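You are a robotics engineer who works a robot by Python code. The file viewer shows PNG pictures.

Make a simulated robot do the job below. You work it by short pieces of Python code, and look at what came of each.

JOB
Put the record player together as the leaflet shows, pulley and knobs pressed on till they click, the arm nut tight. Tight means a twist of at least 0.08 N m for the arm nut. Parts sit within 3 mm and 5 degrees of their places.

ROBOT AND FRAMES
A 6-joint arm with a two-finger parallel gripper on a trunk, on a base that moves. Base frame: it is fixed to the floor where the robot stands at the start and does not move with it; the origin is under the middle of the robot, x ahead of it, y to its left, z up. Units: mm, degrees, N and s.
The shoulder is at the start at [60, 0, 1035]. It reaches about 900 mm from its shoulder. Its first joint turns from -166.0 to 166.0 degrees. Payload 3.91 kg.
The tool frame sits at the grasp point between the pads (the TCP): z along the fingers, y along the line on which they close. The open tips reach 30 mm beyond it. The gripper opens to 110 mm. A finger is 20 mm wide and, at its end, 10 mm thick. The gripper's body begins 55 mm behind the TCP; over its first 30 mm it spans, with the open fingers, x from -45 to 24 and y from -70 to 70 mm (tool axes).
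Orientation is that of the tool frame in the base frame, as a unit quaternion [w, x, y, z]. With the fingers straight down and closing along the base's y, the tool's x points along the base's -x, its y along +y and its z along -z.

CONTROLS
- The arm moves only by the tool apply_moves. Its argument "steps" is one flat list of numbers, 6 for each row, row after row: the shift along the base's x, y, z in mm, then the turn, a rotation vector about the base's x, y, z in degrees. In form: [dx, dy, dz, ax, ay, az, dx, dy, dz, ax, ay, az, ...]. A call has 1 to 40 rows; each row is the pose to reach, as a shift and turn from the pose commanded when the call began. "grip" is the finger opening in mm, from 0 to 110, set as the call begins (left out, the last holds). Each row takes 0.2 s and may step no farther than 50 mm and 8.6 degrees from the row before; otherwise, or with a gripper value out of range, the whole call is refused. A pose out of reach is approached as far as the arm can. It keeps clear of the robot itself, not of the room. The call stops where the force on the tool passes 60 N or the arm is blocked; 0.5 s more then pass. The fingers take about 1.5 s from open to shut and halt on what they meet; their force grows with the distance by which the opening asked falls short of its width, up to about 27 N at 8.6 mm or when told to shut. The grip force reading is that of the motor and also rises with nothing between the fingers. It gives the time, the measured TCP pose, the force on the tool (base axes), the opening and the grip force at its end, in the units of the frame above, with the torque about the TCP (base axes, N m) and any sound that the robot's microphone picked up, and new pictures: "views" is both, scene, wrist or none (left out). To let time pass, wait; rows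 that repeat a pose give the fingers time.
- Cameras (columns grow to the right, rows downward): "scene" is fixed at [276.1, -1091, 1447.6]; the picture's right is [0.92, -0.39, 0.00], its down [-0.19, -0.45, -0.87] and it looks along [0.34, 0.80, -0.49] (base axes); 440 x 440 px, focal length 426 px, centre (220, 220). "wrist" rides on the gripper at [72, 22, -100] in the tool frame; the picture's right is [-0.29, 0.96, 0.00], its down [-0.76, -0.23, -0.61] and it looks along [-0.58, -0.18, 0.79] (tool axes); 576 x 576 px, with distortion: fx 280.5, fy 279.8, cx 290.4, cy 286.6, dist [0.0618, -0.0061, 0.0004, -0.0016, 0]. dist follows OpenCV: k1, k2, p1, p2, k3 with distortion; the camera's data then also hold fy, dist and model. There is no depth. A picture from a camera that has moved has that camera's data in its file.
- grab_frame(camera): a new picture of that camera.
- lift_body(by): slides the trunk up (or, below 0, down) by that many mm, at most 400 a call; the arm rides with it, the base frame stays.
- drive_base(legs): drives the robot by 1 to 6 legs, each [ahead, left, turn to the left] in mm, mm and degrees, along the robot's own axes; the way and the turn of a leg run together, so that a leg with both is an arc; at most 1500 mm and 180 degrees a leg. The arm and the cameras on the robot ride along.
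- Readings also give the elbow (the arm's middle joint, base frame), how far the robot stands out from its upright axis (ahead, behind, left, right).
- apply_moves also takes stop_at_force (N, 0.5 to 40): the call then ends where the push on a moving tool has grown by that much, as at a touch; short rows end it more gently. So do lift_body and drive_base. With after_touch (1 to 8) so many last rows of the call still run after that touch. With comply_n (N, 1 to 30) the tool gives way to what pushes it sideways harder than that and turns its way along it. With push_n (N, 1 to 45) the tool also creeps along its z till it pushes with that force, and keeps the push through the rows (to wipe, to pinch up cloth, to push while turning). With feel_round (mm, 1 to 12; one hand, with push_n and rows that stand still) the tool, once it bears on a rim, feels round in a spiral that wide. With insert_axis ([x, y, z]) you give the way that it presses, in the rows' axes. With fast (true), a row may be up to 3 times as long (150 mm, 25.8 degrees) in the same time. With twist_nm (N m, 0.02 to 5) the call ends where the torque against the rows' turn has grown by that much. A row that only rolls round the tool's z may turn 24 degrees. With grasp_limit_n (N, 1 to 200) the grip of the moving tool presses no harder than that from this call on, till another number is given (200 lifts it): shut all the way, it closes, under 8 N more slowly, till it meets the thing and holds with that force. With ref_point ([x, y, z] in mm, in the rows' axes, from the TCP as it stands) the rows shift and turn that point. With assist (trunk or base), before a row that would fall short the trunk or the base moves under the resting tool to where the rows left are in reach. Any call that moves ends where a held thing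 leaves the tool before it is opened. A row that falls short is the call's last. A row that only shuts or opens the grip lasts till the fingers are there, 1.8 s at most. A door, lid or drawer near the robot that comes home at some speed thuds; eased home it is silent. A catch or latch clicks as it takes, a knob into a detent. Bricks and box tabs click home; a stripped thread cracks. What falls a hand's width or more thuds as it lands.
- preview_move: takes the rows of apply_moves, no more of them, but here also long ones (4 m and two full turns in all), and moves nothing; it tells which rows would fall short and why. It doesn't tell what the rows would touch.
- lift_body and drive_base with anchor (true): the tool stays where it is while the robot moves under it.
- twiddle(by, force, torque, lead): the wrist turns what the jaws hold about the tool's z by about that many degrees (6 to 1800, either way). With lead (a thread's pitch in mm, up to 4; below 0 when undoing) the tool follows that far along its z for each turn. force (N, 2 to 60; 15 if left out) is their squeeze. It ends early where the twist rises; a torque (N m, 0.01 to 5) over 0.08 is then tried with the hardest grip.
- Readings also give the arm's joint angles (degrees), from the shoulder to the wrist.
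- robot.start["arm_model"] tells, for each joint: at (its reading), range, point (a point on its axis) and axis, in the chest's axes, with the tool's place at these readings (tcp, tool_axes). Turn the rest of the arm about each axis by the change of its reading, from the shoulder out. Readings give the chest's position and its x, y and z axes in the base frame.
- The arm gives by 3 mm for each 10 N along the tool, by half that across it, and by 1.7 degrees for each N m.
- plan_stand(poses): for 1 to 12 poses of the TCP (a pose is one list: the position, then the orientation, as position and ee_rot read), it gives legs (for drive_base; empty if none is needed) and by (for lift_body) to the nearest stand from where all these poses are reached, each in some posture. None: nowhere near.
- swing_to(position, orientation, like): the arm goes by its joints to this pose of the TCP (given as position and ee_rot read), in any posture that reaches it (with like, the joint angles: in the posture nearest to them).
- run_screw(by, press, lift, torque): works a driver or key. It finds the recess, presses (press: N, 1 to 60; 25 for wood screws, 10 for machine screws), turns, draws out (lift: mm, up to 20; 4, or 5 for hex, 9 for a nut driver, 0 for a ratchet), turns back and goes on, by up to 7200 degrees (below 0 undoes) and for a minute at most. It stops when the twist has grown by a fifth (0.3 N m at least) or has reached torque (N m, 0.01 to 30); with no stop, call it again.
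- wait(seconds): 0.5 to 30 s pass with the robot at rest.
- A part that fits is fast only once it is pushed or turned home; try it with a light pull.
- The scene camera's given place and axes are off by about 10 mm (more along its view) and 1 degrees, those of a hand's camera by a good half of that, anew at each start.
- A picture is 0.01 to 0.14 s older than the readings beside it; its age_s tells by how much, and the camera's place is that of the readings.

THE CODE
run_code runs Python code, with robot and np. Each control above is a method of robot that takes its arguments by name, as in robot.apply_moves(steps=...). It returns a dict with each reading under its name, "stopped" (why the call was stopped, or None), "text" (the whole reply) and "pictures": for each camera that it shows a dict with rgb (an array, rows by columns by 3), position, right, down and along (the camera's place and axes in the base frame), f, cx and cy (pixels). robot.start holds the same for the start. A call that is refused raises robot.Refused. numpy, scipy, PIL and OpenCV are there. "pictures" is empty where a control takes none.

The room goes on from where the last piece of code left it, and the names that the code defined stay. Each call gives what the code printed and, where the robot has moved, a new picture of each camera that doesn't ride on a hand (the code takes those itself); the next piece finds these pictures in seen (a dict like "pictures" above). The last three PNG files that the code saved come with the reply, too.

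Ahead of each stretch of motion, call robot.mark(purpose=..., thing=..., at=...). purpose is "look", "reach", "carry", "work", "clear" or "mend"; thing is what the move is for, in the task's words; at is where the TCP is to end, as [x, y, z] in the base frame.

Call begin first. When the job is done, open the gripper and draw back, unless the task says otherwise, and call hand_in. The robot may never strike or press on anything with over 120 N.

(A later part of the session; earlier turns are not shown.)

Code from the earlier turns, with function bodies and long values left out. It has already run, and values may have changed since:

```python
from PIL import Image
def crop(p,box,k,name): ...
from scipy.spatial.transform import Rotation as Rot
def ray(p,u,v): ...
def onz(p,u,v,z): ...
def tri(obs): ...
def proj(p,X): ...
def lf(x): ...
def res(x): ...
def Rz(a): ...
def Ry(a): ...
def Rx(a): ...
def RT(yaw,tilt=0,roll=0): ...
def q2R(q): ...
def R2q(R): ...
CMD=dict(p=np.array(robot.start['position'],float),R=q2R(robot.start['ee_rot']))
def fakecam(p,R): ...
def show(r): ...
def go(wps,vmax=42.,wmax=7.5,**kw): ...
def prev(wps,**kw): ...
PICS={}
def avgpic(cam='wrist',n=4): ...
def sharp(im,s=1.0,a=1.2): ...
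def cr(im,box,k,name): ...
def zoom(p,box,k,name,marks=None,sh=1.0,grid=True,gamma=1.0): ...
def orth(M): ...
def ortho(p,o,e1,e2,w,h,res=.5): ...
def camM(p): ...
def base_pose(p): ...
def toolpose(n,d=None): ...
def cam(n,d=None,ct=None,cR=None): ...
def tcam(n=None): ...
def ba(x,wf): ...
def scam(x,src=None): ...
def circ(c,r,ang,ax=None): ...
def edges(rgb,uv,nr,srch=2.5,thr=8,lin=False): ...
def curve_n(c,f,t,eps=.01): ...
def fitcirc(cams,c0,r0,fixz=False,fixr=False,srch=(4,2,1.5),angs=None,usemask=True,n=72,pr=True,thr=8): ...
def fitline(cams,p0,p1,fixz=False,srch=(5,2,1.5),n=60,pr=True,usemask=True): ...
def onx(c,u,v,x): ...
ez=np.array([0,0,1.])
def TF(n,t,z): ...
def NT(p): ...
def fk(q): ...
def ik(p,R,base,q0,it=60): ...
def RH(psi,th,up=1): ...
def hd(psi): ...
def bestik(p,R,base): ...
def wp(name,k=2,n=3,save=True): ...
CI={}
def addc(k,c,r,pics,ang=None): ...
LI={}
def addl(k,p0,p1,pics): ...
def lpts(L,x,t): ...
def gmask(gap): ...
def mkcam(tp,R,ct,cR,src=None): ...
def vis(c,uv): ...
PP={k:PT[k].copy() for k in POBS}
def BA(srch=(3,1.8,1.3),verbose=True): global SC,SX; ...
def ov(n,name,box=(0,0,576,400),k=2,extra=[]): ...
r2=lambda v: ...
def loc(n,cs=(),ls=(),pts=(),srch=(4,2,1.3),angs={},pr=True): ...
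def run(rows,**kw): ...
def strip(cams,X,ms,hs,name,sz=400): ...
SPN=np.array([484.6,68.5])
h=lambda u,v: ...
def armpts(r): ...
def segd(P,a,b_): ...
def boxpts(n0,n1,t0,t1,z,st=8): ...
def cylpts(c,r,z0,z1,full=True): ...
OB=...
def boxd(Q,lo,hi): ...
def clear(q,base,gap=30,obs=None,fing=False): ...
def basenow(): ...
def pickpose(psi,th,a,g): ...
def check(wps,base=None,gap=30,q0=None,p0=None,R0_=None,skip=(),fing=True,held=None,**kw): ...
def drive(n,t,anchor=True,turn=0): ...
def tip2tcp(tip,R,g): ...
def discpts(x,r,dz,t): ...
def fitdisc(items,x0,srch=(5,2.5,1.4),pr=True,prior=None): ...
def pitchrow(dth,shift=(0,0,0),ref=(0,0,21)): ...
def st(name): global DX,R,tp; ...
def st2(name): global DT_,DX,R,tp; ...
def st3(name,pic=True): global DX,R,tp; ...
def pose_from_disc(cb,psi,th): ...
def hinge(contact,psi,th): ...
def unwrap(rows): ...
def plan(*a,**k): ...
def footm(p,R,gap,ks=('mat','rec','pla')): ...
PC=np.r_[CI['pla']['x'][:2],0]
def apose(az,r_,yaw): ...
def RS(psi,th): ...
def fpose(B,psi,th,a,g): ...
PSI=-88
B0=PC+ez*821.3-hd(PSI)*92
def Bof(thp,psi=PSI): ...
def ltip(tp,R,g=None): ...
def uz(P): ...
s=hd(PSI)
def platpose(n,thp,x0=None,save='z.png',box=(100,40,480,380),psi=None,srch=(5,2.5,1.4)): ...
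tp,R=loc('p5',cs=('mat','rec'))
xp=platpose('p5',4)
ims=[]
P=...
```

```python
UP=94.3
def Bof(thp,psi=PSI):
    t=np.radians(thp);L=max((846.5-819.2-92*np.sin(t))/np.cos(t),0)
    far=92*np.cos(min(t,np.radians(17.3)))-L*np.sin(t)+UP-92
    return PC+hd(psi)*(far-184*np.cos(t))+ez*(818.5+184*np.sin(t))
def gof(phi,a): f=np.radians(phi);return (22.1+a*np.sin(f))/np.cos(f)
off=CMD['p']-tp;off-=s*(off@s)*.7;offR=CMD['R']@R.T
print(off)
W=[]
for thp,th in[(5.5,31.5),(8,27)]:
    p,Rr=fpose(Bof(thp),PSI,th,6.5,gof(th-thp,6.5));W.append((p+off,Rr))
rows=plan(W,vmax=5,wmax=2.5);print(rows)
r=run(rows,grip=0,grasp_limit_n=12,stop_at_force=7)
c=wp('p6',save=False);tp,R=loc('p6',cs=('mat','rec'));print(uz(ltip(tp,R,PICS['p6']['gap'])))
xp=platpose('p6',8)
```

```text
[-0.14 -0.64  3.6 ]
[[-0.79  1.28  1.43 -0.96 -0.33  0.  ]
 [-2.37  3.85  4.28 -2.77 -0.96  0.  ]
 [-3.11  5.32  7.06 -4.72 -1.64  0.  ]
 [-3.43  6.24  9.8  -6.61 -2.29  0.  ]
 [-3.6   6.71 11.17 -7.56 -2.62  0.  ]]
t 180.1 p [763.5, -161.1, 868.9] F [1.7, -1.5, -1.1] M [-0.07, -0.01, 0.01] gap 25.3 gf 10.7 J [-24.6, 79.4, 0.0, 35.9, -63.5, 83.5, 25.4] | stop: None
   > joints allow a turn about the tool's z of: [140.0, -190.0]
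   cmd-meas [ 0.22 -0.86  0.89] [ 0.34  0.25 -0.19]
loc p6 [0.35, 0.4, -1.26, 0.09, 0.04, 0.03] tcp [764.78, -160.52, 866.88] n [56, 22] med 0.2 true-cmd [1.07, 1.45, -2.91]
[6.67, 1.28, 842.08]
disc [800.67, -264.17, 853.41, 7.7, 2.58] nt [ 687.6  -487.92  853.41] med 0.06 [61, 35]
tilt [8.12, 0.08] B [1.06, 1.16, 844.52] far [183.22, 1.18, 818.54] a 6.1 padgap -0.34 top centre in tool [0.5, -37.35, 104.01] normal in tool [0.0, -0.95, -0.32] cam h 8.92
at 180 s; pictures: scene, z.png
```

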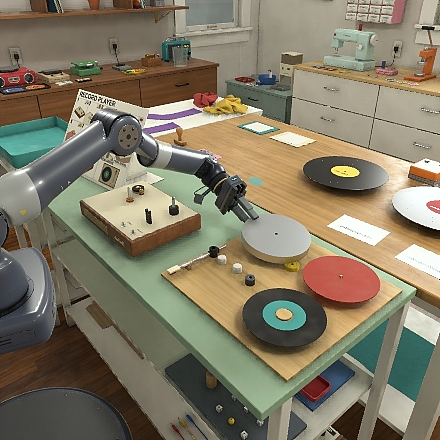

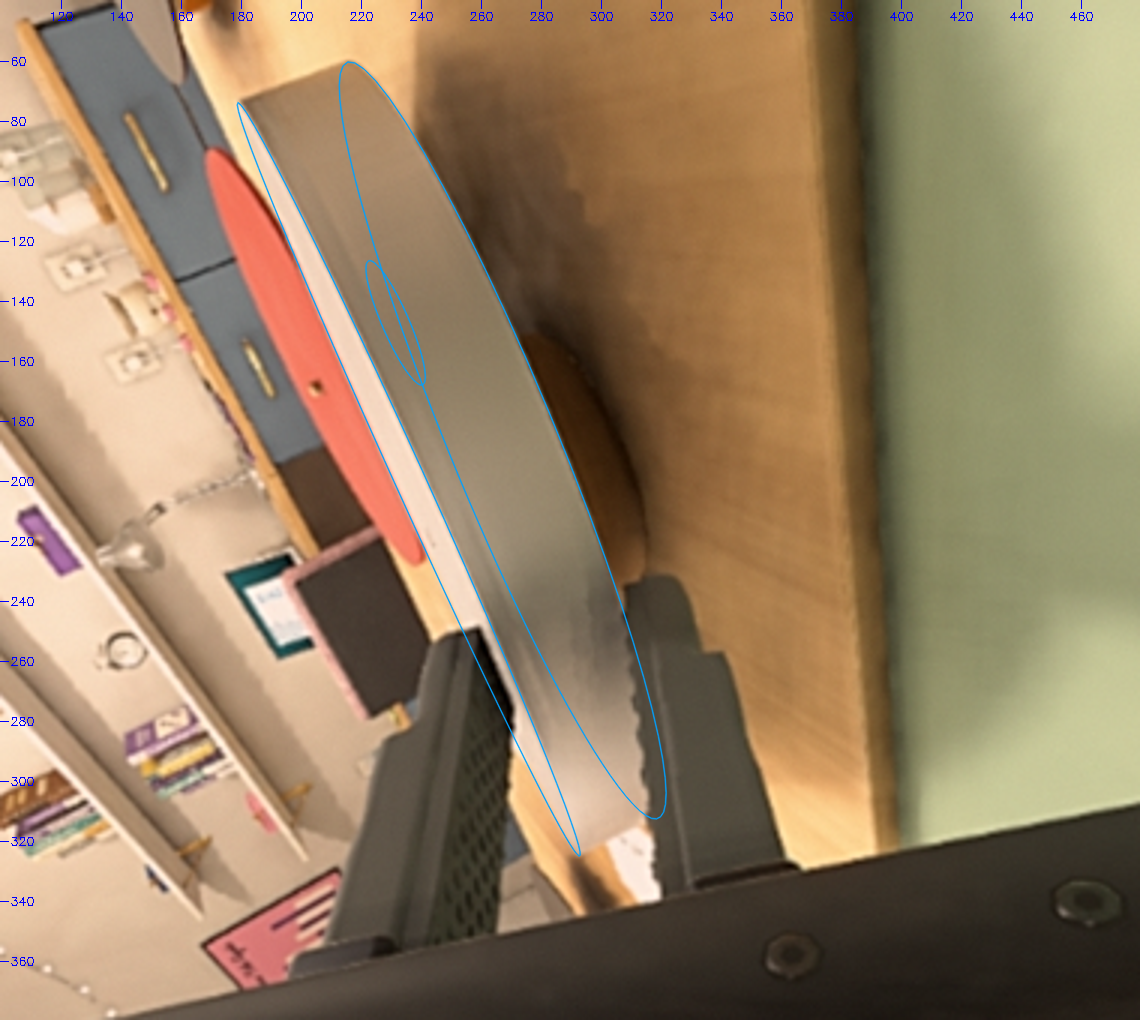

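```python
off=np.array([0,0,2.7])+s*0.5
W=[]
for thp,th in[(11,23),(13.5,19.5)]:
    p,Rr=fpose(Bof(thp),PSI,th,6.2,gof(th-thp,6.2));W.append((p+off,Rr))
rows=plan(W,vmax=5,wmax=2.5);print(rows)
r=run(rows,stop_at_force=7)
c=wp('p7',save=False);tp,R=loc('p7',cs=('mat','rec'));print(uz(ltip(tp,R,PICS['p7']['gap'])))
xp=platpose('p7',13.5)
```

```text
[[-0.03  0.4   2.13 -1.26 -0.44 -0.  ]
 [-0.08  1.2   6.4  -3.55 -1.23 -0.  ]
 [-0.09  1.3  10.85 -5.95 -2.06  0.  ]
 [-0.1   1.31 13.09 -7.09 -2.45  0.  ]]
t 181.3 p [764.7, -158.7, 880.0] F [0.2, -3.2, -2.0] M [-0.01, 0.04, 0.01] gap 22.6 gf 10.4 J [-25.7, 81.1, 0.0, 34.3, -69.6, 87.7, 26.1] | stop: None
   > joints allow a turn about the tool's z of: [140.0, -190.0]
   cmd-meas [-1.08 -1.95  2.88] [ 0.2  -0.18 -0.35]
loc p7 [-0.11, -0.03, -0.06, 0.01, 0.0, -0.01] tcp [764.63, -158.99, 879.59] n [0, 20] med 0.17 true-cmd [1.01, 1.66, -3.29]
[8.63, 1.52, 858.96]
disc [801.73, -266.28, 861.06, 12.55, 4.61] nt [ 687.99 -490.25  861.06] med 0.06 [48, 35]
tilt [13.37, -0.25] B [2.99, 1.4, 860.84] far [182.0, 1.31, 818.29] a 5.94 padgap -0.11 top centre in tool [0.41, -20.23, 113.22] normal in tool [-0.0, -0.99, -0.11] cam h -22.17
at 181 s; pictures: scene, z.png
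```

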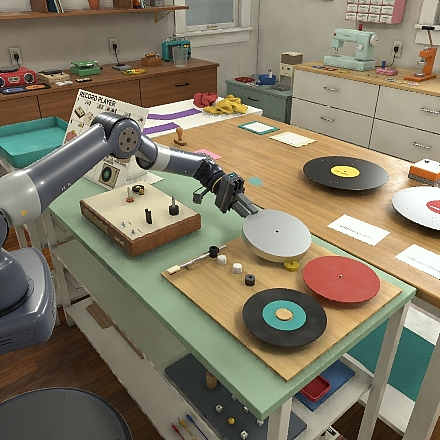

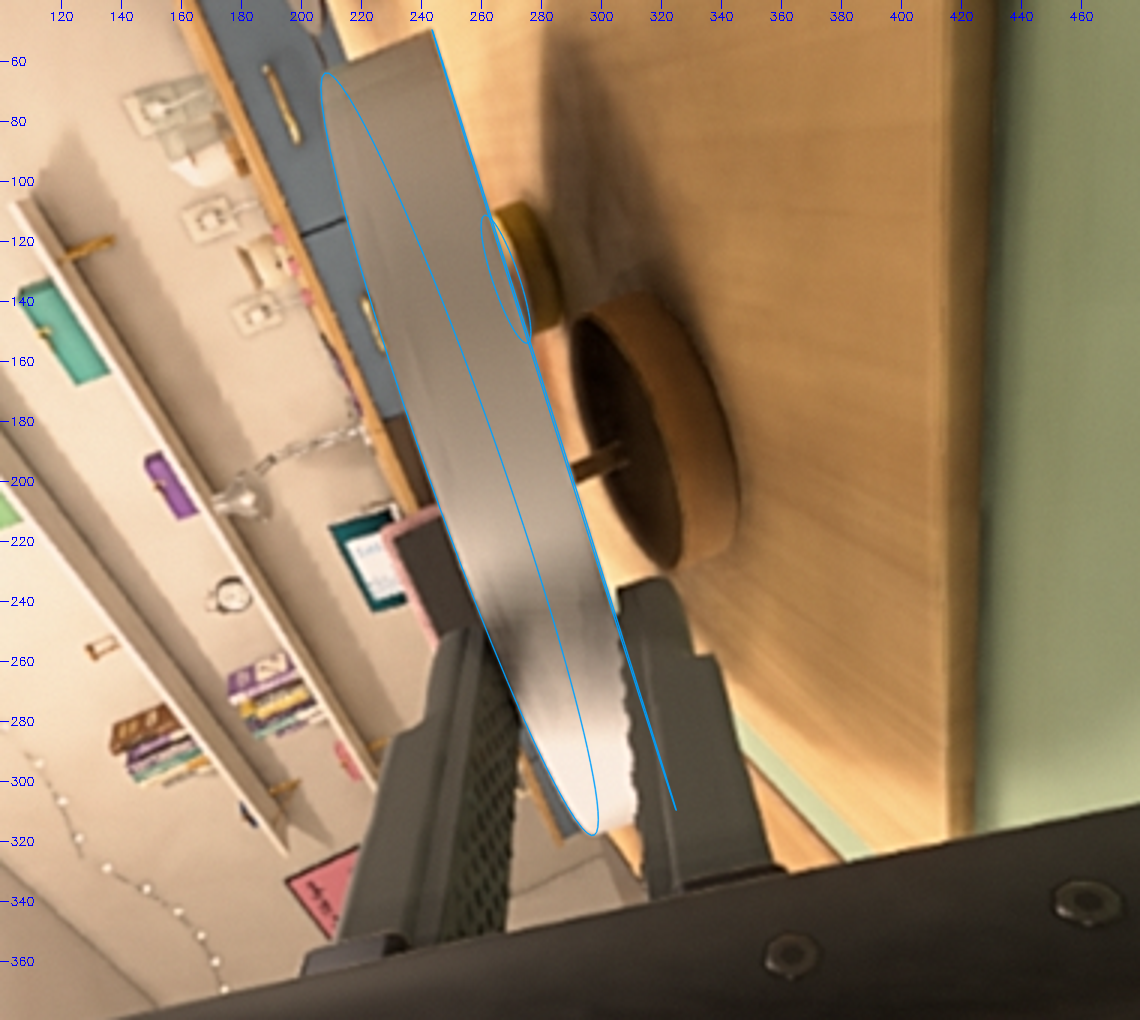

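```python
r=run([[0,0,0,0,0,0]],grip=24.3,grasp_limit_n=200)
r=run([np.r_[(s*14-ez*2)*k/5,0,0,0] for k in range(1,6)],stop_at_force=5)
c=wp('p8',save=False);tp,R=loc('p8',cs=('rec',));print(uz(ltip(tp,R,PICS['p8']['gap'])))
xp=platpose('p8',14)
```

```text
t 182.3 p [763.9, -157.7, 881.5] F [0.2, 0.7, -0.7] M [0.05, 0.01, -0.01] gap 22.7 gf 0.5 J [-25.8, 81.0, 0.0, 34.4, -69.5, 87.7, 25.9] | stop: None
   > mean force: [-0.02, -0.43, -1.42]
   > joints allow a turn about the tool's z of: [140.0, -190.0]
   cmd-meas [-0.28 -2.95  1.38] [ 0.14 -0.22 -0.18]
t 183.9 p [766.1, -168.5, 879.1] F [-0.2, -0.1, -0.1] M [0.0, 0.06, 0.0] gap 25.0 gf 1.3 J [-24.9, 80.9, 0.0, 35.1, -69.9, 86.7, 26.3] | stop: stopped in row 5: the force on the tool changed by as much as was asked; the commanded pose now lies on the row's line, as far along as the tool got
   > joints allow a turn about the tool's z of: [140.0, -190.0]
   > stopped in row 5: the force on the tool changed by as much as was asked; the commanded pose now lies on the row's line, as far along as the tool got
   cmd-meas [ 0.33 -0.27  2.55] [ 0.05 -0.23 -0.19]
loc p8 [0.51, 0.17, -0.33, 0.02, -0.0, 0.03] tcp [767.06, -168.26, 877.83] n [20] med 0.08 true-cmd [0.63, 0.51, -3.82]
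[17.74, 0.78, 856.02]
disc [799.81, -261.9, 860.59, 14.36, 6.47] nt [ 687.45 -485.5   860.59] med 0.32 [16, 14]
tilt [15.69, -1.42] B [-1.7, 0.84, 864.2] far [175.44, 0.22, 814.44] a 21.06 padgap 1.21 top centre in tool [0.09, -16.9, 99.26] normal in tool [-0.02, -1.0, -0.07] cam h -23.98
at 184 s; pictures: scene, z.png
```

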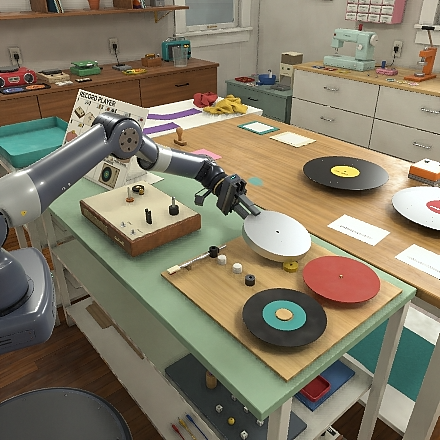

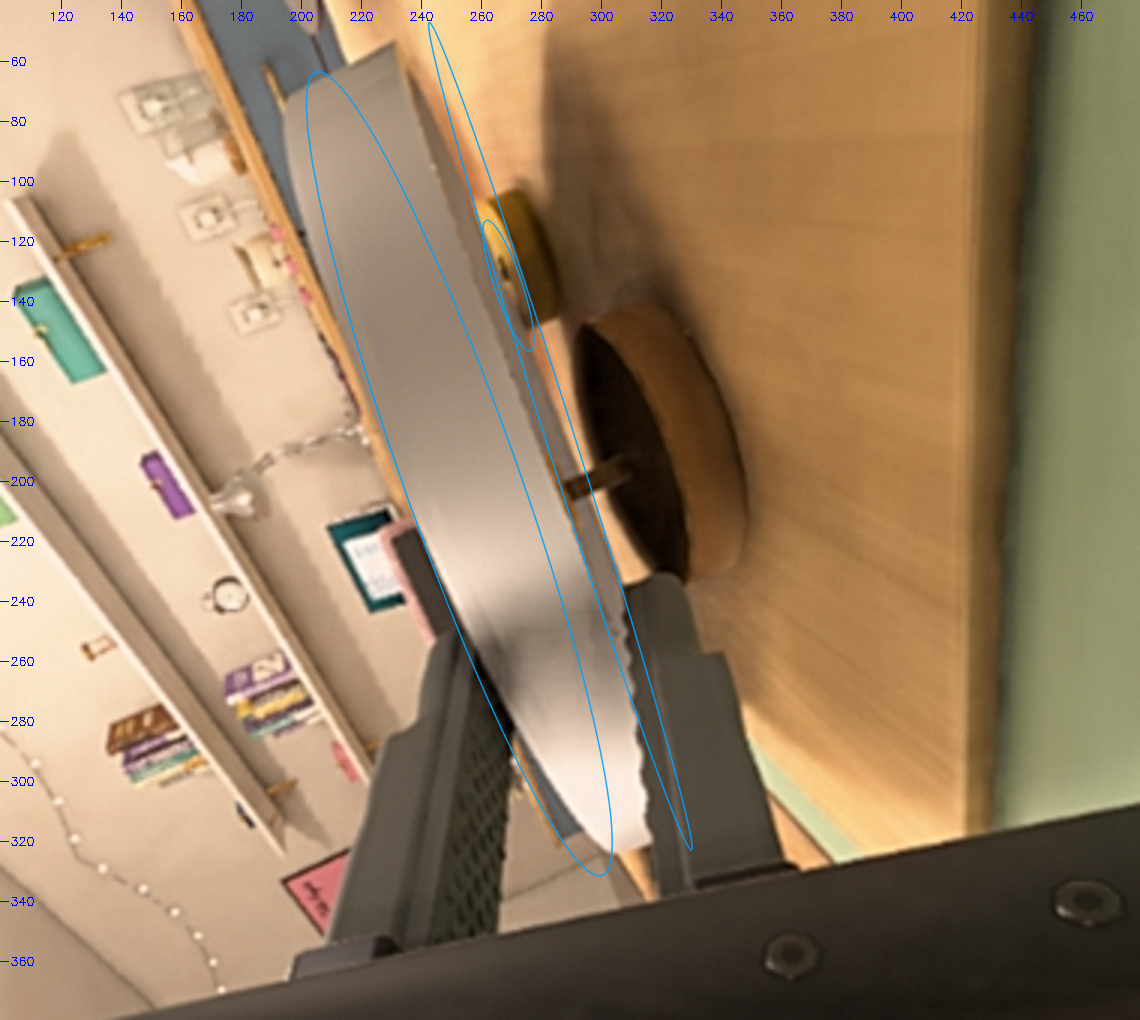

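```python
def x0of(B,thp,roll,psi=PSI):
    Rm=Rot.from_rotvec(np.radians(np.cross(ez,hd(psi))*thp+hd(psi)*roll)).as_matrix()
    ct=np.array(B)+Rm@hd(psi)*92+Rm[:,2]*22.1;return np.r_[ct,(np.cross(ez,hd(psi))*thp+hd(psi)*roll)[:2]]
for u,ro in[(5,-5),(7,-5),(5,-7)]:
    xp=platpose('p8',14,x0=x0of(B0+s*u+ez*(861-821.3),13.8,ro),srch=(7,4,2.5,1.4))
```

```text
disc [802.93, -267.08, 860.17, 11.63, 9.55] nt [ 688.9  -491.37  860.17] med 0.13 [50, 52]
tilt [14.12, -5.22] B [4.15, 1.36, 861.24] far [182.6, -0.7, 816.42] a 14.54 padgap 0.38 top centre in tool [-1.14, -18.49, 104.98] normal in tool [-0.08, -0.99, -0.09] cam h -28.72
disc [802.93, -267.09, 860.17, 11.63, 9.55] nt [ 688.9  -491.38  860.17] med 0.12 [50, 52]
tilt [14.12, -5.22] B [4.16, 1.36, 861.24] far [182.61, -0.7, 816.42] a 14.53 padgap 0.38 top centre in tool [-1.14, -18.49, 104.99] normal in tool [-0.08, -0.99, -0.09] cam h -29.19
disc [802.92, -267.08, 860.17, 11.63, 9.55] nt [ 688.9  -491.36  860.17] med 0.13 [50, 52]
tilt [14.12, -5.22] B [4.14, 1.35, 861.24] far [182.59, -0.7, 816.42] a 14.55 padgap 0.38 top centre in tool [-1.13, -18.49, 104.98] normal in tool [-0.08, -0.99, -0.09] cam h -31.47
at 184 s; pictures: z.png
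```

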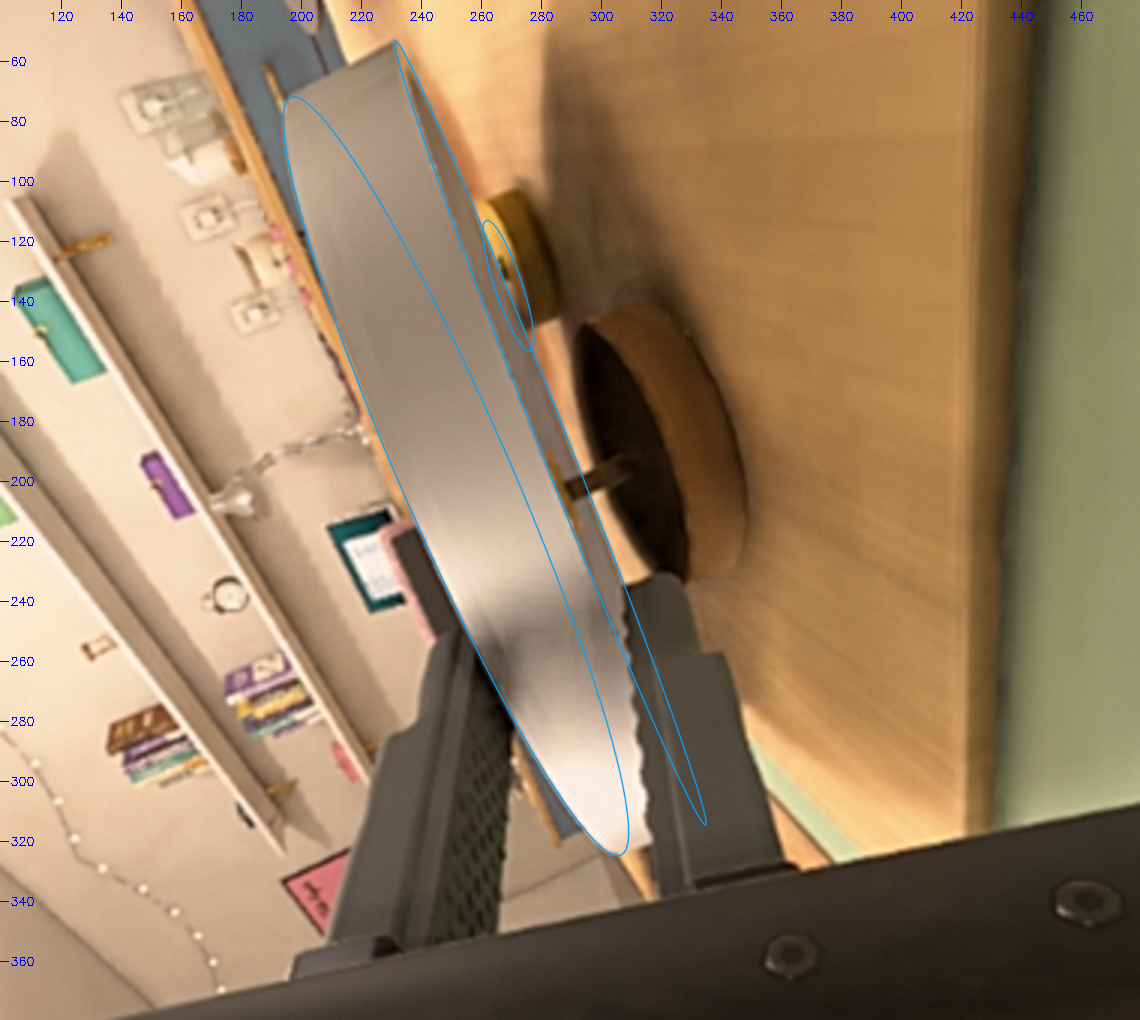

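```python
AO=14.5
def Bh(thp,uf=182.3):
    t=np.radians(thp);return B0*[1,1,0]+s*(uf-184*np.cos(t))+hd(PSI+90)*0.5+ez*(819.0-3.2*np.sin(t)+184*np.sin(t))
r=run([[0,0,0,0,0,0]],grip=0)
off=np.array([0,0,2.8])
W=[]
for thp,th,uf in[(16.5,20,182.3),(19.5,20.5,182.3),(23,23.7,182.3),(27,27.7,182.3)]:
    p,Rr=fpose(Bh(thp,uf),PSI,th,AO,gof(th-thp,AO));W.append((p+off,Rr))
rows=plan(W,vmax=8,wmax=3);print(rows)
r=run(rows,stop_at_force=8)
c=wp('p9',save=False);tp,R=loc('p9',ls=('bl',));print(uz(ltip(tp,R,PICS['p9']['gap'])))
def x0hand(n,a=None):
    tp,R=toolpose(n);ct=tp+R@np.array([0,-11.05,122-(AO if a is None else a)]);nr=-R[:,1];ax=np.cross(ez,nr);an=np.degrees(np.arccos(nr[2]));return np.r_[ct,(ax/np.linalg.norm(ax)*an)[:2]]
xp=platpose('p9',27,x0=x0hand('p9'),srch=(7,4,2.5,1.4))
```

```text
t 184.9 p [766.9, -166.6, 879.5] F [0.5, -1.9, 0.0] M [-0.26, -0.04, 0.01] gap 23.1 gf 27.1 J [-25.0, 81.1, 0.0, 34.9, -70.4, 87.1, 26.5] | stop: None
   > mean force: [0.56, -1.15, -0.15]
   > joints allow a turn about the tool's z of: [140.0, -190.0]
   cmd-meas [-0.47 -2.17  2.15] [ 0.58  0.05 -0.32]
[[  0.42  -0.51   3.5    0.24   0.08  -0.  ]
 [  1.22  -2.    10.38   0.63   0.22  -0.  ]
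 [  2.    -4.24  17.09   1.15   0.4   -0.  ]
 [  2.97  -7.04  23.56   2.96   1.03  -0.  ]
 [  4.   -10.02  29.93   4.83   1.67  -0.  ]
 [  5.12 -13.25  36.17   6.78   2.35  -0.  ]
 [  5.68 -14.86  39.3    7.75   2.68  -0.  ]]
t 187.1 p [773.2, -183.0, 920.3] F [0.5, 0.5, -1.0] M [0.0, 0.07, -0.03] gap 21.9 gf 27.9 J [-22.4, 73.7, 0.0, 37.7, -62.9, 83.3, 20.7] | stop: None
   > joints allow a turn about the tool's z of: [150.0, -190.0]
   cmd-meas [-1.1  -0.63  0.65] [ 0.15 -0.02 -0.12]
numpy/_core/fromnumeric.py:3860: RuntimeWarning: Mean of empty slice.
  return _methods._mean(a, axis=axis, dtype=dtype,
numpy/_core/_methods.py:144: RuntimeWarning: invalid value encountered in scalar divide
  ret = ret.dtype.type(ret / rcount)
loc p9 [0.0, 0.0, 0.0, 0.0, 0.0, 0.0] tcp [773.61, -182.25, 919.85] n [0] med nan true-cmd [1.51, 1.38, -1.1]
[30.52, 2.43, 896.26]
disc [806.22, -276.74, 880.5, 25.64, 9.03] nt [ 689.21 -501.57  880.5 ] med 0.12 [43, 50]
tilt [27.18, -0.14] B [17.02, 2.27, 902.86] far [180.7, 2.17, 818.81] a 15.02 padgap -0.39 top centre in tool [0.4, -11.4, 106.82] normal in tool [-0.0, -1.0, -0.01] cam h -35.55
at 187 s; pictures: scene, z.png
```

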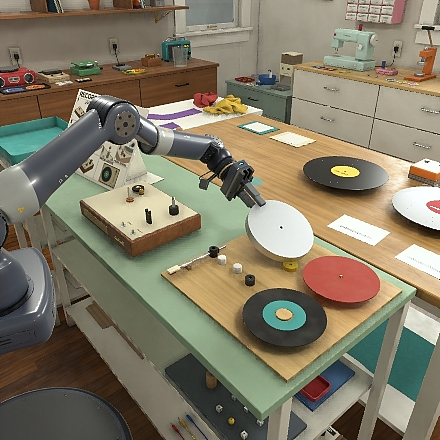

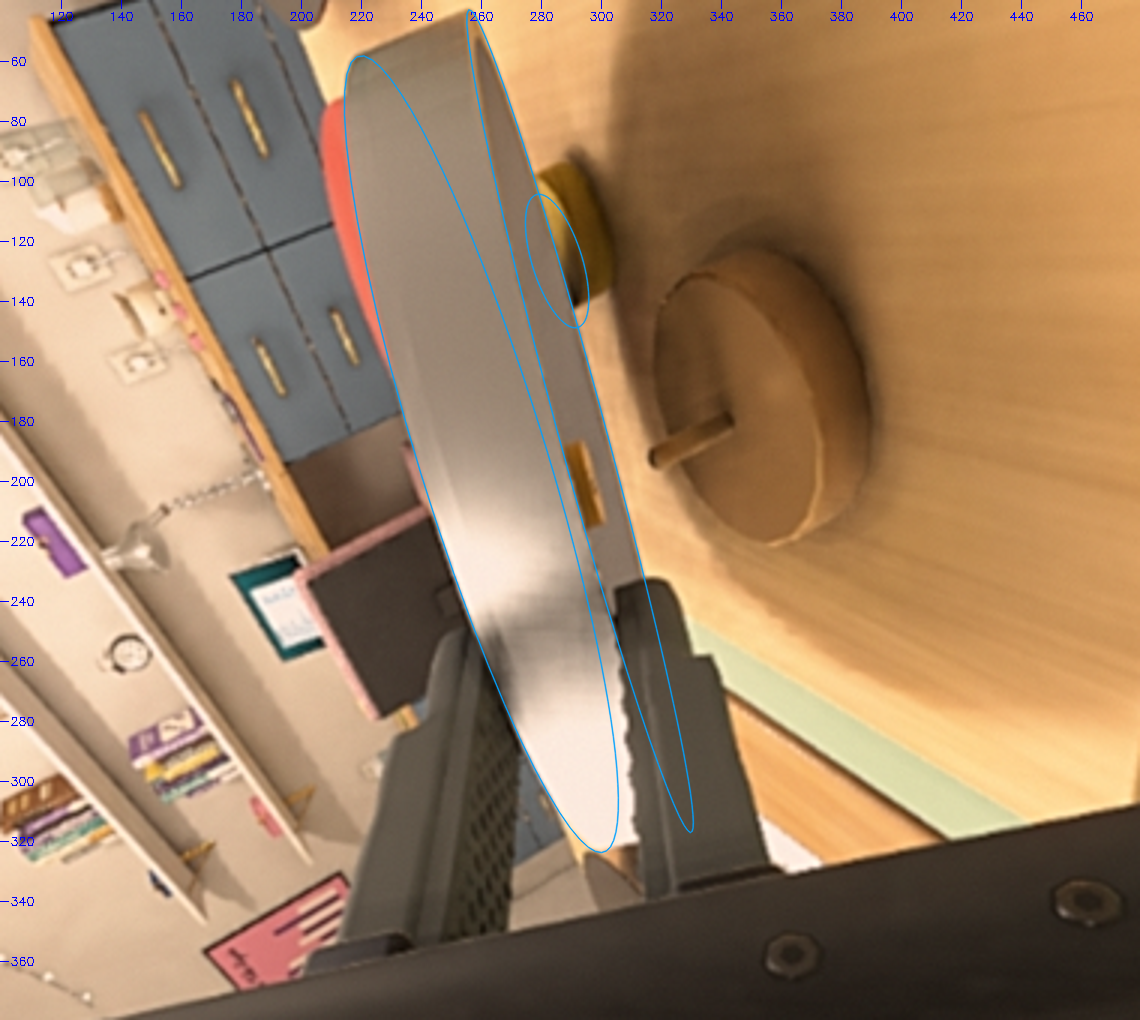

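```python
OB.pop('pla',None)
HB=np.array([0.4,10.7,106.8]);HF=HB+[0,0,92]
def footpose(F,psi,th):
    R=RS(psi,th);return np.array(F)-R@HF,R
def hubpose(H,psi,th):
    R=RS(psi,th);return np.array(H)-R@HB,R
SP3=np.r_[SPN[:2],0.]
print(SPN,PP.keys(),CI['idp']['x'],CI['mot']['x'],{k:(len(v),v[:,2].max().round()) for k,v in OB.items()})
idl=circ(np.r_[CI['idp']['x'][:2],873],19.5,np.arange(0,360,5.));pul=circ(np.r_[CI['mot']['x'][:2],875],9,np.arange(0,360,10.))
def wallclear(p,R,P):
    Q=(P-p)@R-HB;rr=np.hypot(Q[:,0],Q[:,2]);h=-Q[:,1]
    d=np.stack([abs(rr-90.5)-1.5,abs(h-11)-11],1);return (np.linalg.norm(np.maximum(d,0),axis=1)+np.minimum(d.max(1),0)).min().round(1)
b=basenow()
for psi in(-15,-25,-35):
    q=np.array([-20,50,70,0,70,-60.]);print('psi',psi)
    for th in(75,60,45,35,28.2,15,0,-1):
        if th>28: p,Rr=footpose(SP3+hd(psi)*81+ez*857.5,psi,th)
        elif th>=0: p,Rr=hubpose(SP3+ez*900,psi,th)
        else: p,Rr=hubpose(SP3+ez*870,psi,0)
        q,e=ik(p,Rr,b,q,200);cl=clear(q,b,22,fing=True)
        print('  ',th,NT(p).round(),q.round(),round(e,1),'idler',wallclear(p,Rr,idl),'pul',wallclear(p,Rr,pul),{k:v for k,v in cl.items() if v[0]<30})
```

```text
[484.6  68.5] dict_keys(['spb', 'spt', 'pvt', 'bc', 'mot', 'idp', 'k1', 'k2', 'cfr', 'cbr', 'idl', 'wsh', 'hub']) [523.49 123.45 857.98  18.78] [527.26  97.49 858.61   7.83] {'plinth': (1840, np.float64(858.0)), 'pivot': (273, np.float64(909.0)), 'rest': (252, np.float64(901.0)), 'spindle': (108, np.float64(901.0)), 'shafts': (152, np.float64(875.0)), 'table': (4042, np.float64(800.0)), 'board': (2808, np.float64(808.0)), 'leaflet': (1105, np.float64(1059.0)), 'tonearm': (322, np.float64(830.0)), 'knobs': (284, np.float64(826.0)), 'cw': (147, np.float64(827.0)), 'rec': (576, np.float64(833.0)), 'mat': (576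, np.float64(834.0))}
psi -15
   75 [ 522.  -87. 1052.] [-43.  31.  73. -11.  65. -45.] 0.0 idler 15.9 pul 27.6 {}
   60 [ 475.  -74. 1035.] [-52.  24.  91. -30.  49. -23.] 0.0 idler 10.3 pul 25.4 {}
   45 [ 433.  -63. 1006.] [-62.  23. 105. -61.  45.  13.] 0.0 idler 4.1 pul 23.7 {}
   35 [410. -57. 980.] [-69.  28. 111. -80.  50.  38.] 0.0 idler 0.0 pul 23.2 {}
   28.2 [397. -54. 961.] [-73.  33. 114. -88.  57.  52.] 0.0 idler -1.4 pul 23.1 {}
   15 [386. -51. 938.] [-78.  45. 115. -97.  71.  69.] 0.0 idler 10.8 pul 26.7 {}
   0 [380. -49. 911.] [ -80.   59.  112. -101.   88.   81.] 0.0 idler 27.1 pul 37.9 {'plinth': (27.2, 'fing')}
   -1 [380. -49. 881.] [ -80.   65.  109. -101.   89.   84.] 0.0 idler 2.2 pul 28.4 {'plinth': (-2.8, 'fing'), 'table': (26.4, 'body')}
psi -25
   75 [ 520.  -94. 1052.] [-43.  31.  73. -13.  67. -35.] 0.0 idler 25.5 pul 31.3 {}
   60 [ 475.  -73. 1035.] [-53.  26.  88. -32.  55. -12.] 0.0 idler 18.8 pul 27.9 {}
   45 [ 436.  -55. 1006.] [-64.  27.  99. -56.  54.  18.] 0.0 idler 11.1 pul 24.9 {}
   35 [415. -45. 980.] [-71.  32. 103. -70.  59.  37.] 0.0 idler 5.6 pul 23.5 {}
   28.2 [403. -39. 961.] [-75.  37. 105. -77.  64.  48.] 0.0 idler 1.9 pul 23.1 {}
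   15 [393. -34. 938.] [-79.  48. 105. -85.  76.  62.] 0.0 idler 13.6 pul 27.6 {}
   0 [387. -32. 911.] [-81.  61. 102. -90.  90.  72.] 0.0 idler 27.1 pul 37.9 {'plinth': (22.8, 'body')}
   -1 [387. -32. 881.] [-81.  66. 100. -90.  90.  75.] 0.0 idler 2.2 pul 28.4 {'plinth': (-2.8, 'fing'), 'table': (26.4, 'body')}
psi -35
   75 [ 516. -100. 1052.] [-43.  32.  73. -14.  69. -24.] 0.0 idler 36.0 pul 36.5 {}
   60 [ 476.  -71. 1035.] [-54.  28.  84. -33.  62.  -3.] 0.0 idler 28.2 pul 31.9 {}
   45 [ 441.  -47. 1006.] [-65.  31.  92. -52.  63.  21.] 0.0 idler 18.9 pul 27.3 {}
   35 [422. -33. 980.] [-72.  37.  95. -63.  67.  36.] 0.0 idler 12.2 pul 24.9 {}
   28.2 [411. -26. 961.] [-75.  42.  96. -68.  72.  45.] 0.0 idler 7.3 pul 23.8 {}
   15 [401. -19. 938.] [-79.  51.  95. -76.  82.  56.] 0.0 idler 16.9 pul 28.9 {}
   0 [396. -15. 911.] [-81.  63.  91. -82.  94.  65.] 0.0 idler 27.1 pul 37.9 {'plinth': (10.5, 'body')}
   -1 [396. -15. 881.] [-81.  68.  89. -82.  94.  67.] 0.0 idler 2.2 pul 28.4 {'plinth': (-2.8, 'fing'), 'table': (26.4, 'body')}
at 187 s; pictures: none, as the robot has not moved
```

```python
OB['idler']=np.vstack([idl,pul,circ(np.r_[CI['idp']['x'][:2],882],4,np.arange(0,360,45.))])
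Fnow=tp+R@HF;print(NT(Fnow),Fnow)
off=CMD['p']-tp;print(off)
PS2=-30;FT=SP3+hd(PS2)*81
Wt=[]
for th in(33,39,45,51,57):
    F=Fnow*[1,1,0]+ez*(818.3-3.0*(np.sin(np.radians(th))-.46));p,Rr=footpose(F,PSI,th);Wt.append((p+off*[1,1,1.5],Rr))
Wc=[footpose(F,ps,th) for F,ps,th in[(Fnow*[1,1,0]+ez*828,PSI,61),(TF(680,-562,865),-86,65)]]
Wd=[footpose(F,ps,th) for F,ps,th in[(TF(640,-470,915),-75,70),(TF(590,-300,935),-55,72),(TF(560,-160,925),-36,70),(FT+ez*885,PS2,65),(FT+ez*864,PS2,58)]]
HELD=(HB-[0,11,0],np.array([0,1.,0]),92,11)
check(Wt+Wc,gap=22,held=HELD,vmax=20,wmax=4);check(Wt+Wc+Wd,gap=22,held=HELD,vmax=30,wmax=5,skip=('board','table','mat'));prev(Wt+Wc+Wd,vmax=30,wmax=5)
```

```text
[ 691.9  -572.81  818.32] [ 829.74 -344.04  818.32]
[-1.51 -1.38  1.1 ]
12 rows, ik err 0.0, max dq 5 end q [ -6.  61.  25. -24.  88. -15.] {'table': (18.5, 'held', 6), 'board': (10.8, 'held', 6), 'mat': (14.4, 'held', 7)}
27 rows, ik err 0.0, max dq 9 end q [-55.  26.  87. -35.  59.  -5.] {'plinth': (6.7, 'held', 26), 'pivot': (25.2, 'held', 20), 'idler': (25.5, 'held', 26)}
every row is in reach
at 187 s; pictures: scene
```

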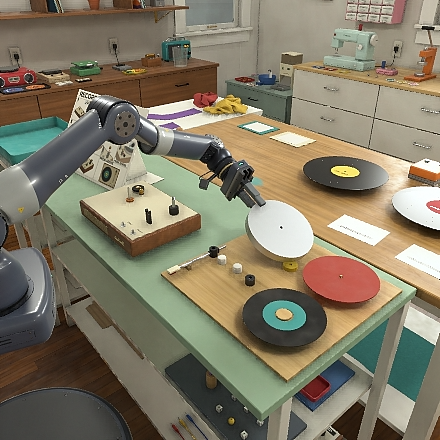

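```python
robot.mark(purpose='carry',thing='platter',at=[float(x) for x in hubpose(SP3+ez*868,PS2,0)[0]])
r=go(Wt+Wc,vmax=18,wmax=3.5)
c=wp('p10');tp,R=loc('p10',cs=('mat','rec'))
xp=platpose('p10',65,x0=x0hand('p10',15),srch=(7,4,2.5,1.4))
```

```text
t 190.3 p [791.5, -266.8, 1046.8] F [0.4, -0.1, -3.0] M [0.16, 0.07, -0.03] gap 21.8 gf 27.1 J [-6.2, 61.1, 0.0, 24.5, -24.2, 87.8, -15.0] | stop: None
   > joints allow a turn about the tool's z of: [180.0, -150.0]
   cmd-meas [-2.69 -0.93  2.9 ] [ 0.02  0.13 -0.19]
loc p10 [-0.3, 0.73, -0.26, 0.05, 0.01, 0.02] tcp [790.63, -265.98, 1045.95] n [43, 21] med 0.26 true-cmd [1.82, 1.75, -3.74]
disc [810.06, -317.4, 952.86, 60.84, 23.7] nt [ 680.92 -541.56  952.86] med 0.10 [49, 48]
tilt [65.25, -2.48] B [90.05, -6.13, 1027.15] far [167.11, -10.2, 860.11] a 14.44 padgap -0.25 top centre in tool [0.73, -10.53, 107.59] normal in tool [-0.0, -1.0, 0.0] cam h -35.55
at 190 s; pictures: scene, p10.png, z.png
```

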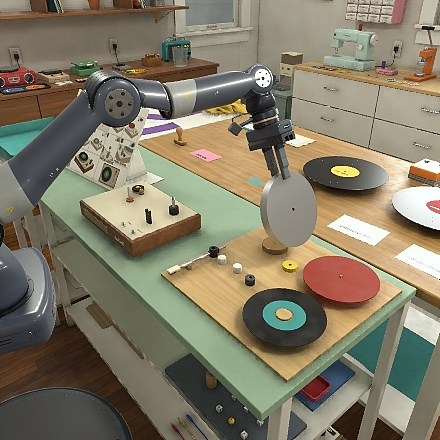

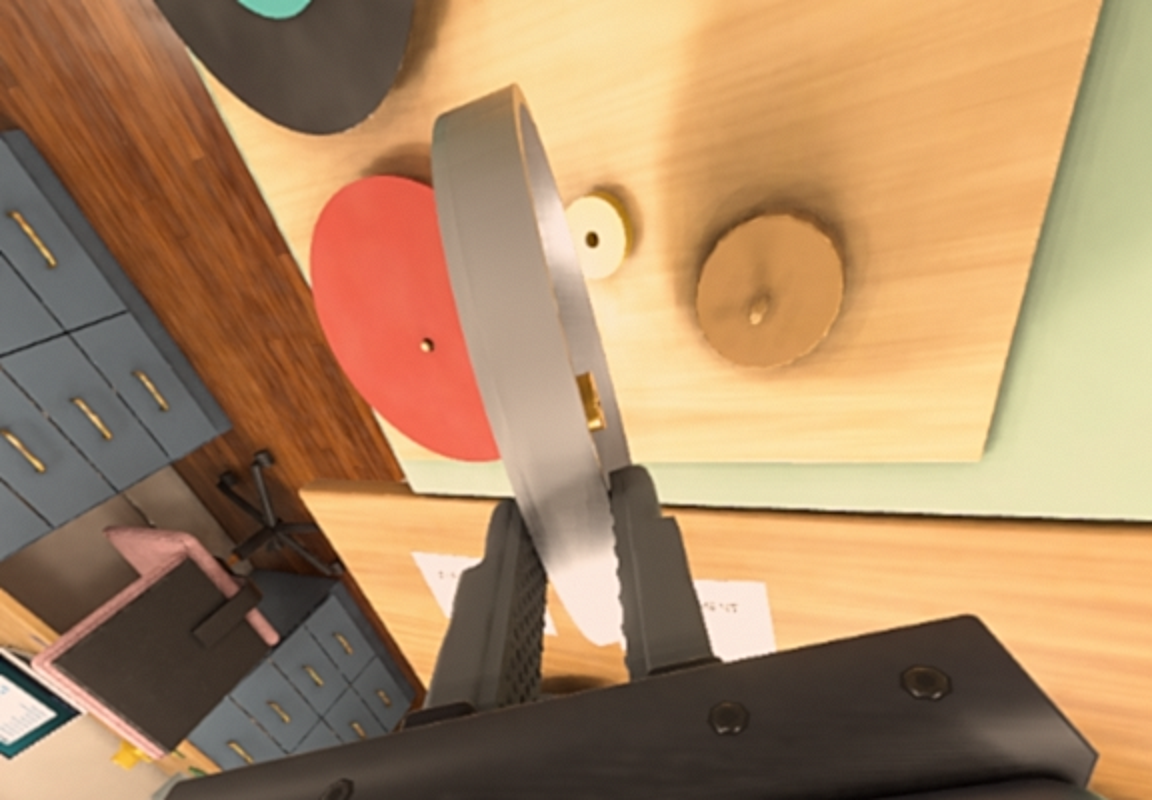

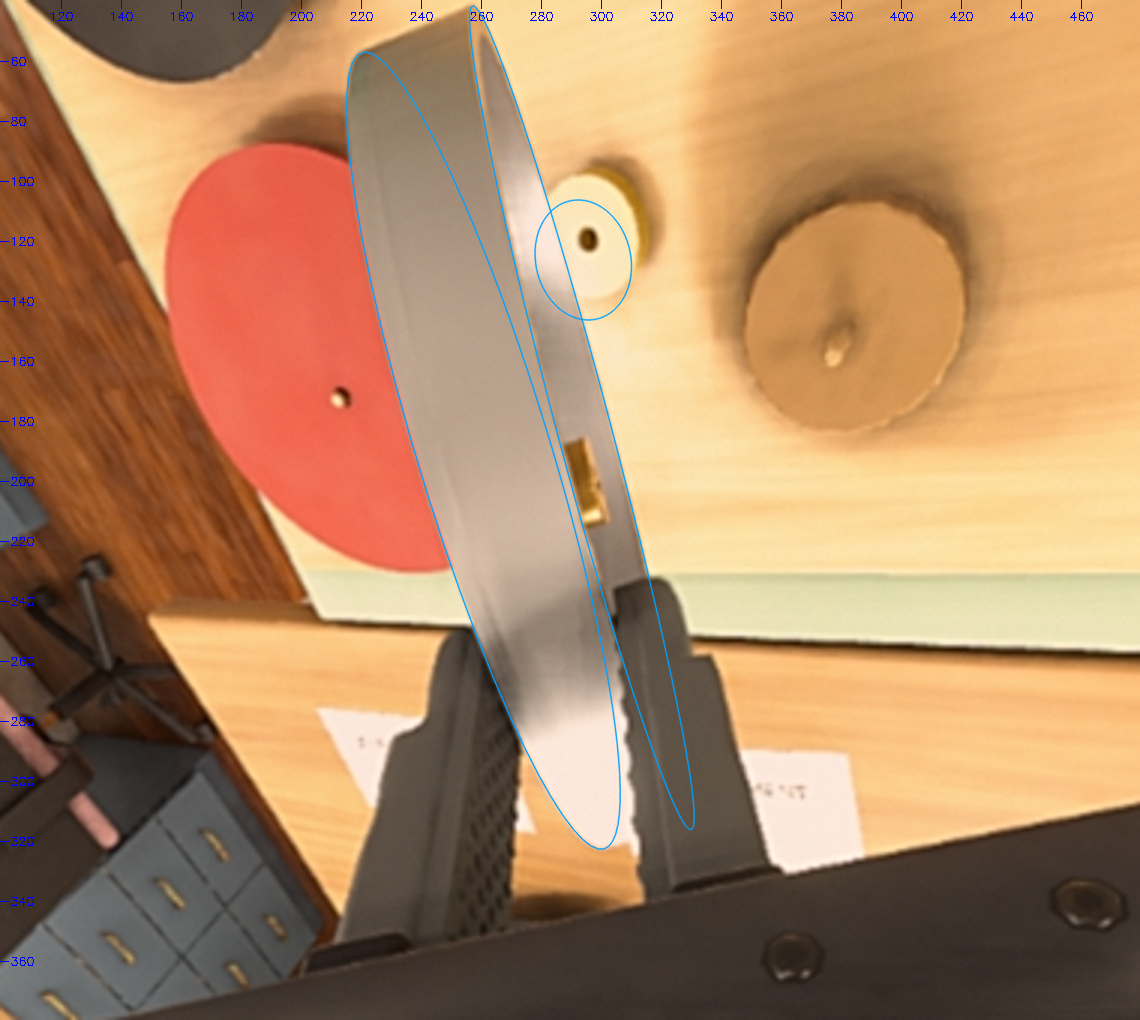

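```python
HB=np.array([0.7,11.5,107.6]);HF=HB+[0,0,92]
Wd=[footpose(F,ps,th) for F,ps,th in[(TF(640,-470,917),-75,70),(TF(590,-300,938),-55,72),(TF(560,-160,927),-36,70),(FT+ez*887,PS2,65),(FT+ez*866,PS2,58)]]
r=go(Wd,vmax=28,wmax=4.5)
c=wp('p11');tp,R=loc('p11',ls=('pf','pr','pb'))
xp=platpose('p11',58,x0=x0hand('p11',14.5),psi=PS2,save=None)
c=cam('p11')
M=[proj(c,discpts(xp,92,dz_,np.arange(0,361,5.))) for dz_ in(0,-22.1)]+[proj(c,lpts(LI[k],LI[k]['x'],np.linspace(0,1,20))) for k in('pf','pr','pb')]+[proj(c,PP[k]) for k in('spt','pvt','k1','k2')]
zoom(c,(0,0,576,400),2,'z.png',marks=M);print(PP['spt'],PP['spb'])
```

```text
t 194.7 p [470.1, 76.7, 1041.1] F [0.1, -0.1, -3.7] M [0.07, 0.22, -0.01] gap 21.8 gf 27.3 J [-55.4, 26.8, 0.0, 86.1, -34.7, 59.3, -5.4] | stop: None
   > joints allow a turn about the tool's z of: [170.0, -160.0]
   cmd-meas [ 0.02 -4.16  0.26] [-0.02 -0.21 -0.23]
loc p11 [0.29, 0.56, -0.48, 0.03, 0.01, -0.0] tcp [470.59, 77.24, 1039.95] n [5, 8, 19] med 0.1 true-cmd [0.48, 4.7, -1.42]
disc [532.99, 62.39, 954.55, 12.69, 57.33] nt [527.77 -97.09 954.55] med 0.13 [48, 46]
tilt [58.71, -0.43] B [-336.39, -201.39, 1021.7] far [-285.2, -120.7, 864.46] a 15.81 padgap -0.86 top centre in tool [0.93, -9.61, 106.36] normal in tool [-0.0, -1.0, 0.01] cam h -35.55
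[484.46  68.49 900.81] [484.63  69.   858.07]
at 195 s; pictures: scene, p11.png, z.png
```

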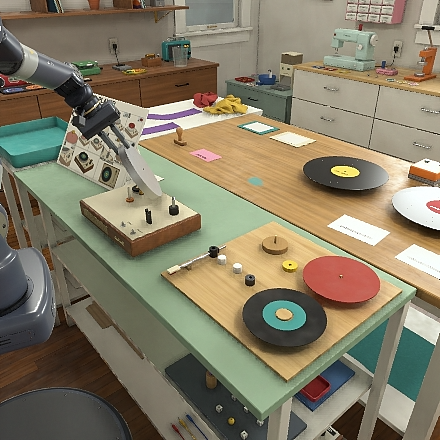

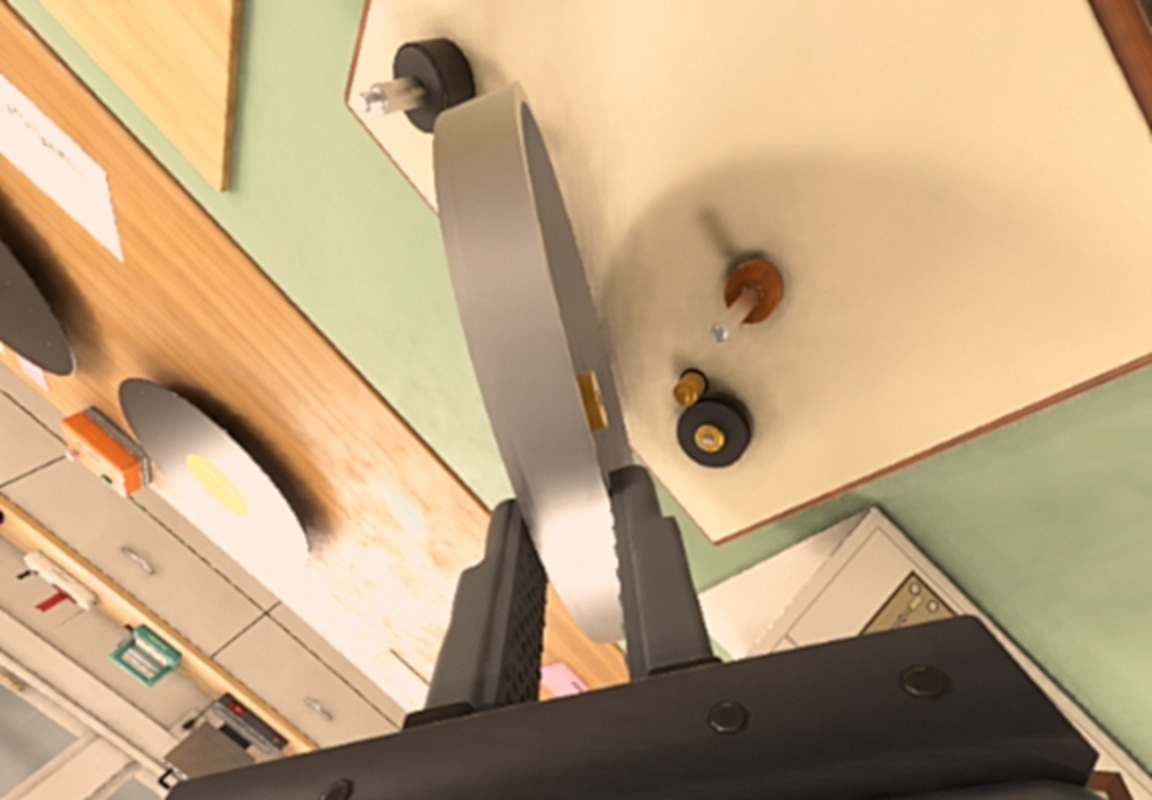

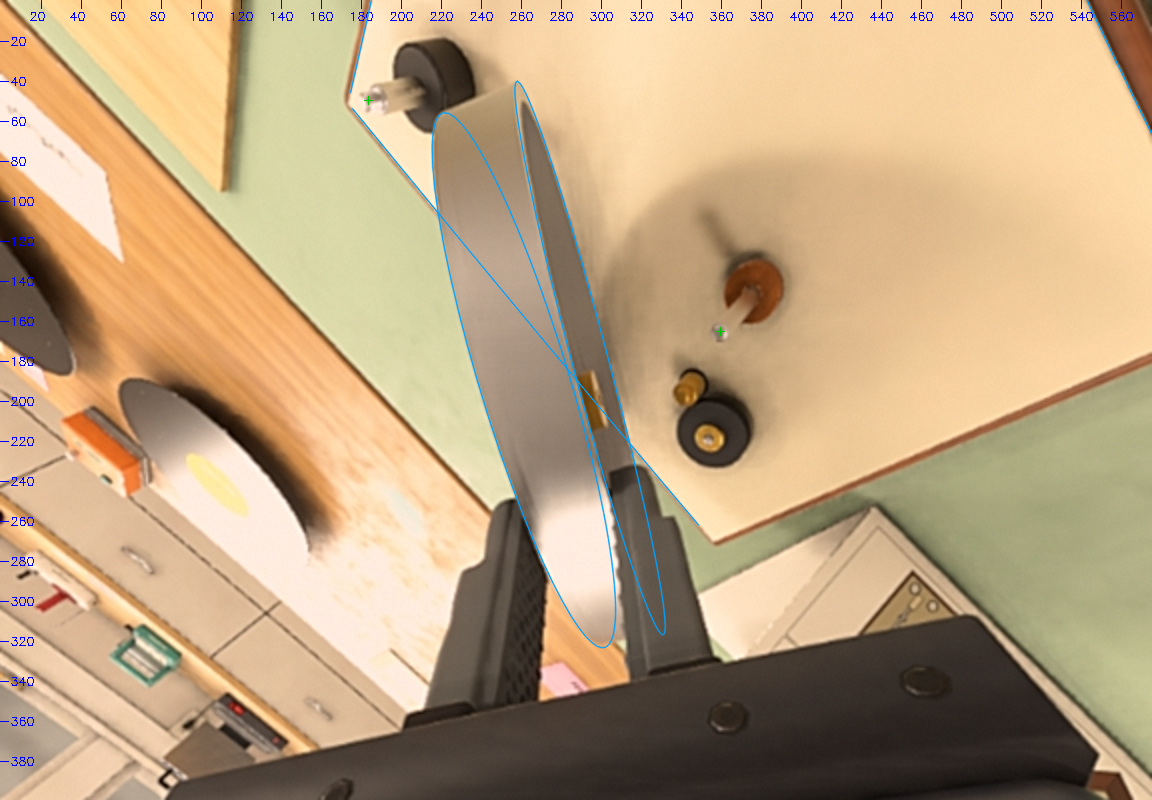

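```python
HB=np.array([0.8,11.7,107.0]);HF=HB+[0,0,92]
print(tp+R@HF-FT)
off=np.array([-0.3,-3.5,1.2])
W=[]
for z,th in[(859.5,54),(858.3,50),(858.2,45),(858.2,41),(858.2,37)]:
    p,Rr=footpose(FT+ez*z,PS2,th);W.append((p+off,Rr))
r=go(W,vmax=12,wmax=2.6)
c=wp('p12');tp,R=loc('p12',ls=('pf','pr','pb'),cs=('ws2',))
xp=platpose('p12',37,x0=x0hand('p12',14.5),psi=PS2,save=None)
def pview(n,xp,box=(240,130,400,270),k=7):
    c=cam(n)
    M=[proj(c,discpts(xp,r_,dz_,np.arange(0,361,5.))) for r_,dz_ in((92,0),(92,-22.1),(13,-22.1),(4,-22.1))]+[proj(c,lpts(LI[k],LI[k]['x'],np.linspace(0,1,20))) for k in('pf','pr','pb')]+[proj(c,PP[k]) for k in('spt','pvt','k1','k2')]
    zoom(c,box,k,'z.png',marks=M)
    Rm=Rot.from_rotvec(np.radians([xp[3],xp[4],0])).as_matrix();hb=xp[:3]-Rm[:,2]*22.1;f=hb+Rm@hd(PS2)*92
    g=lambda P:r2([(P-SP3)@hd(PS2),(P-SP3)@hd(PS2+90),P[2]])
    print('hub',g(hb),'foot',g(f));return hb,f
pview('p12',xp);
```

```text
[ -0.66   5.47 864.56]
t 197.0 p [415.0, 86.9, 987.3] F [0.5, 0.0, -0.9] M [-0.05, -0.17, -0.02] gap 21.8 gf 26.3 J [-70.1, 33.1, 0.0, 98.7, -64.6, 62.1, 33.5] | stop: None
   > joints allow a turn about the tool's z of: [140.0, -200.0]
   cmd-meas [ 0.38 -5.29  1.21] [ 0.11  0.52 -0.08]
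loc p12 [-0.14, -0.09, -0.75, -0.03, 0.01, -0.02] tcp [415.51, 85.85, 985.53] n [38, 11, 6, 7] med 0.36 true-cmd [0.13, 4.25, -2.98]
disc [505.06, 64.75, 929.46, 8.04, 36.12] nt [501.77 -86.62 929.46] med 0.13 [47, 47]
tilt [37.01, -0.23] B [-358.29, -244.14, 967.19] far [-280.23, -119.65, 856.44] a 14.89 padgap -0.73 top centre in tool [0.71, -9.67, 107.3] normal in tool [-0.0, -1.0, 0.01] cam h -35.55
hub [7.48, 0.83, 911.82] foot [80.94, 0.72, 856.44]
at 197 s; pictures: scene, p12.png, z.png
```

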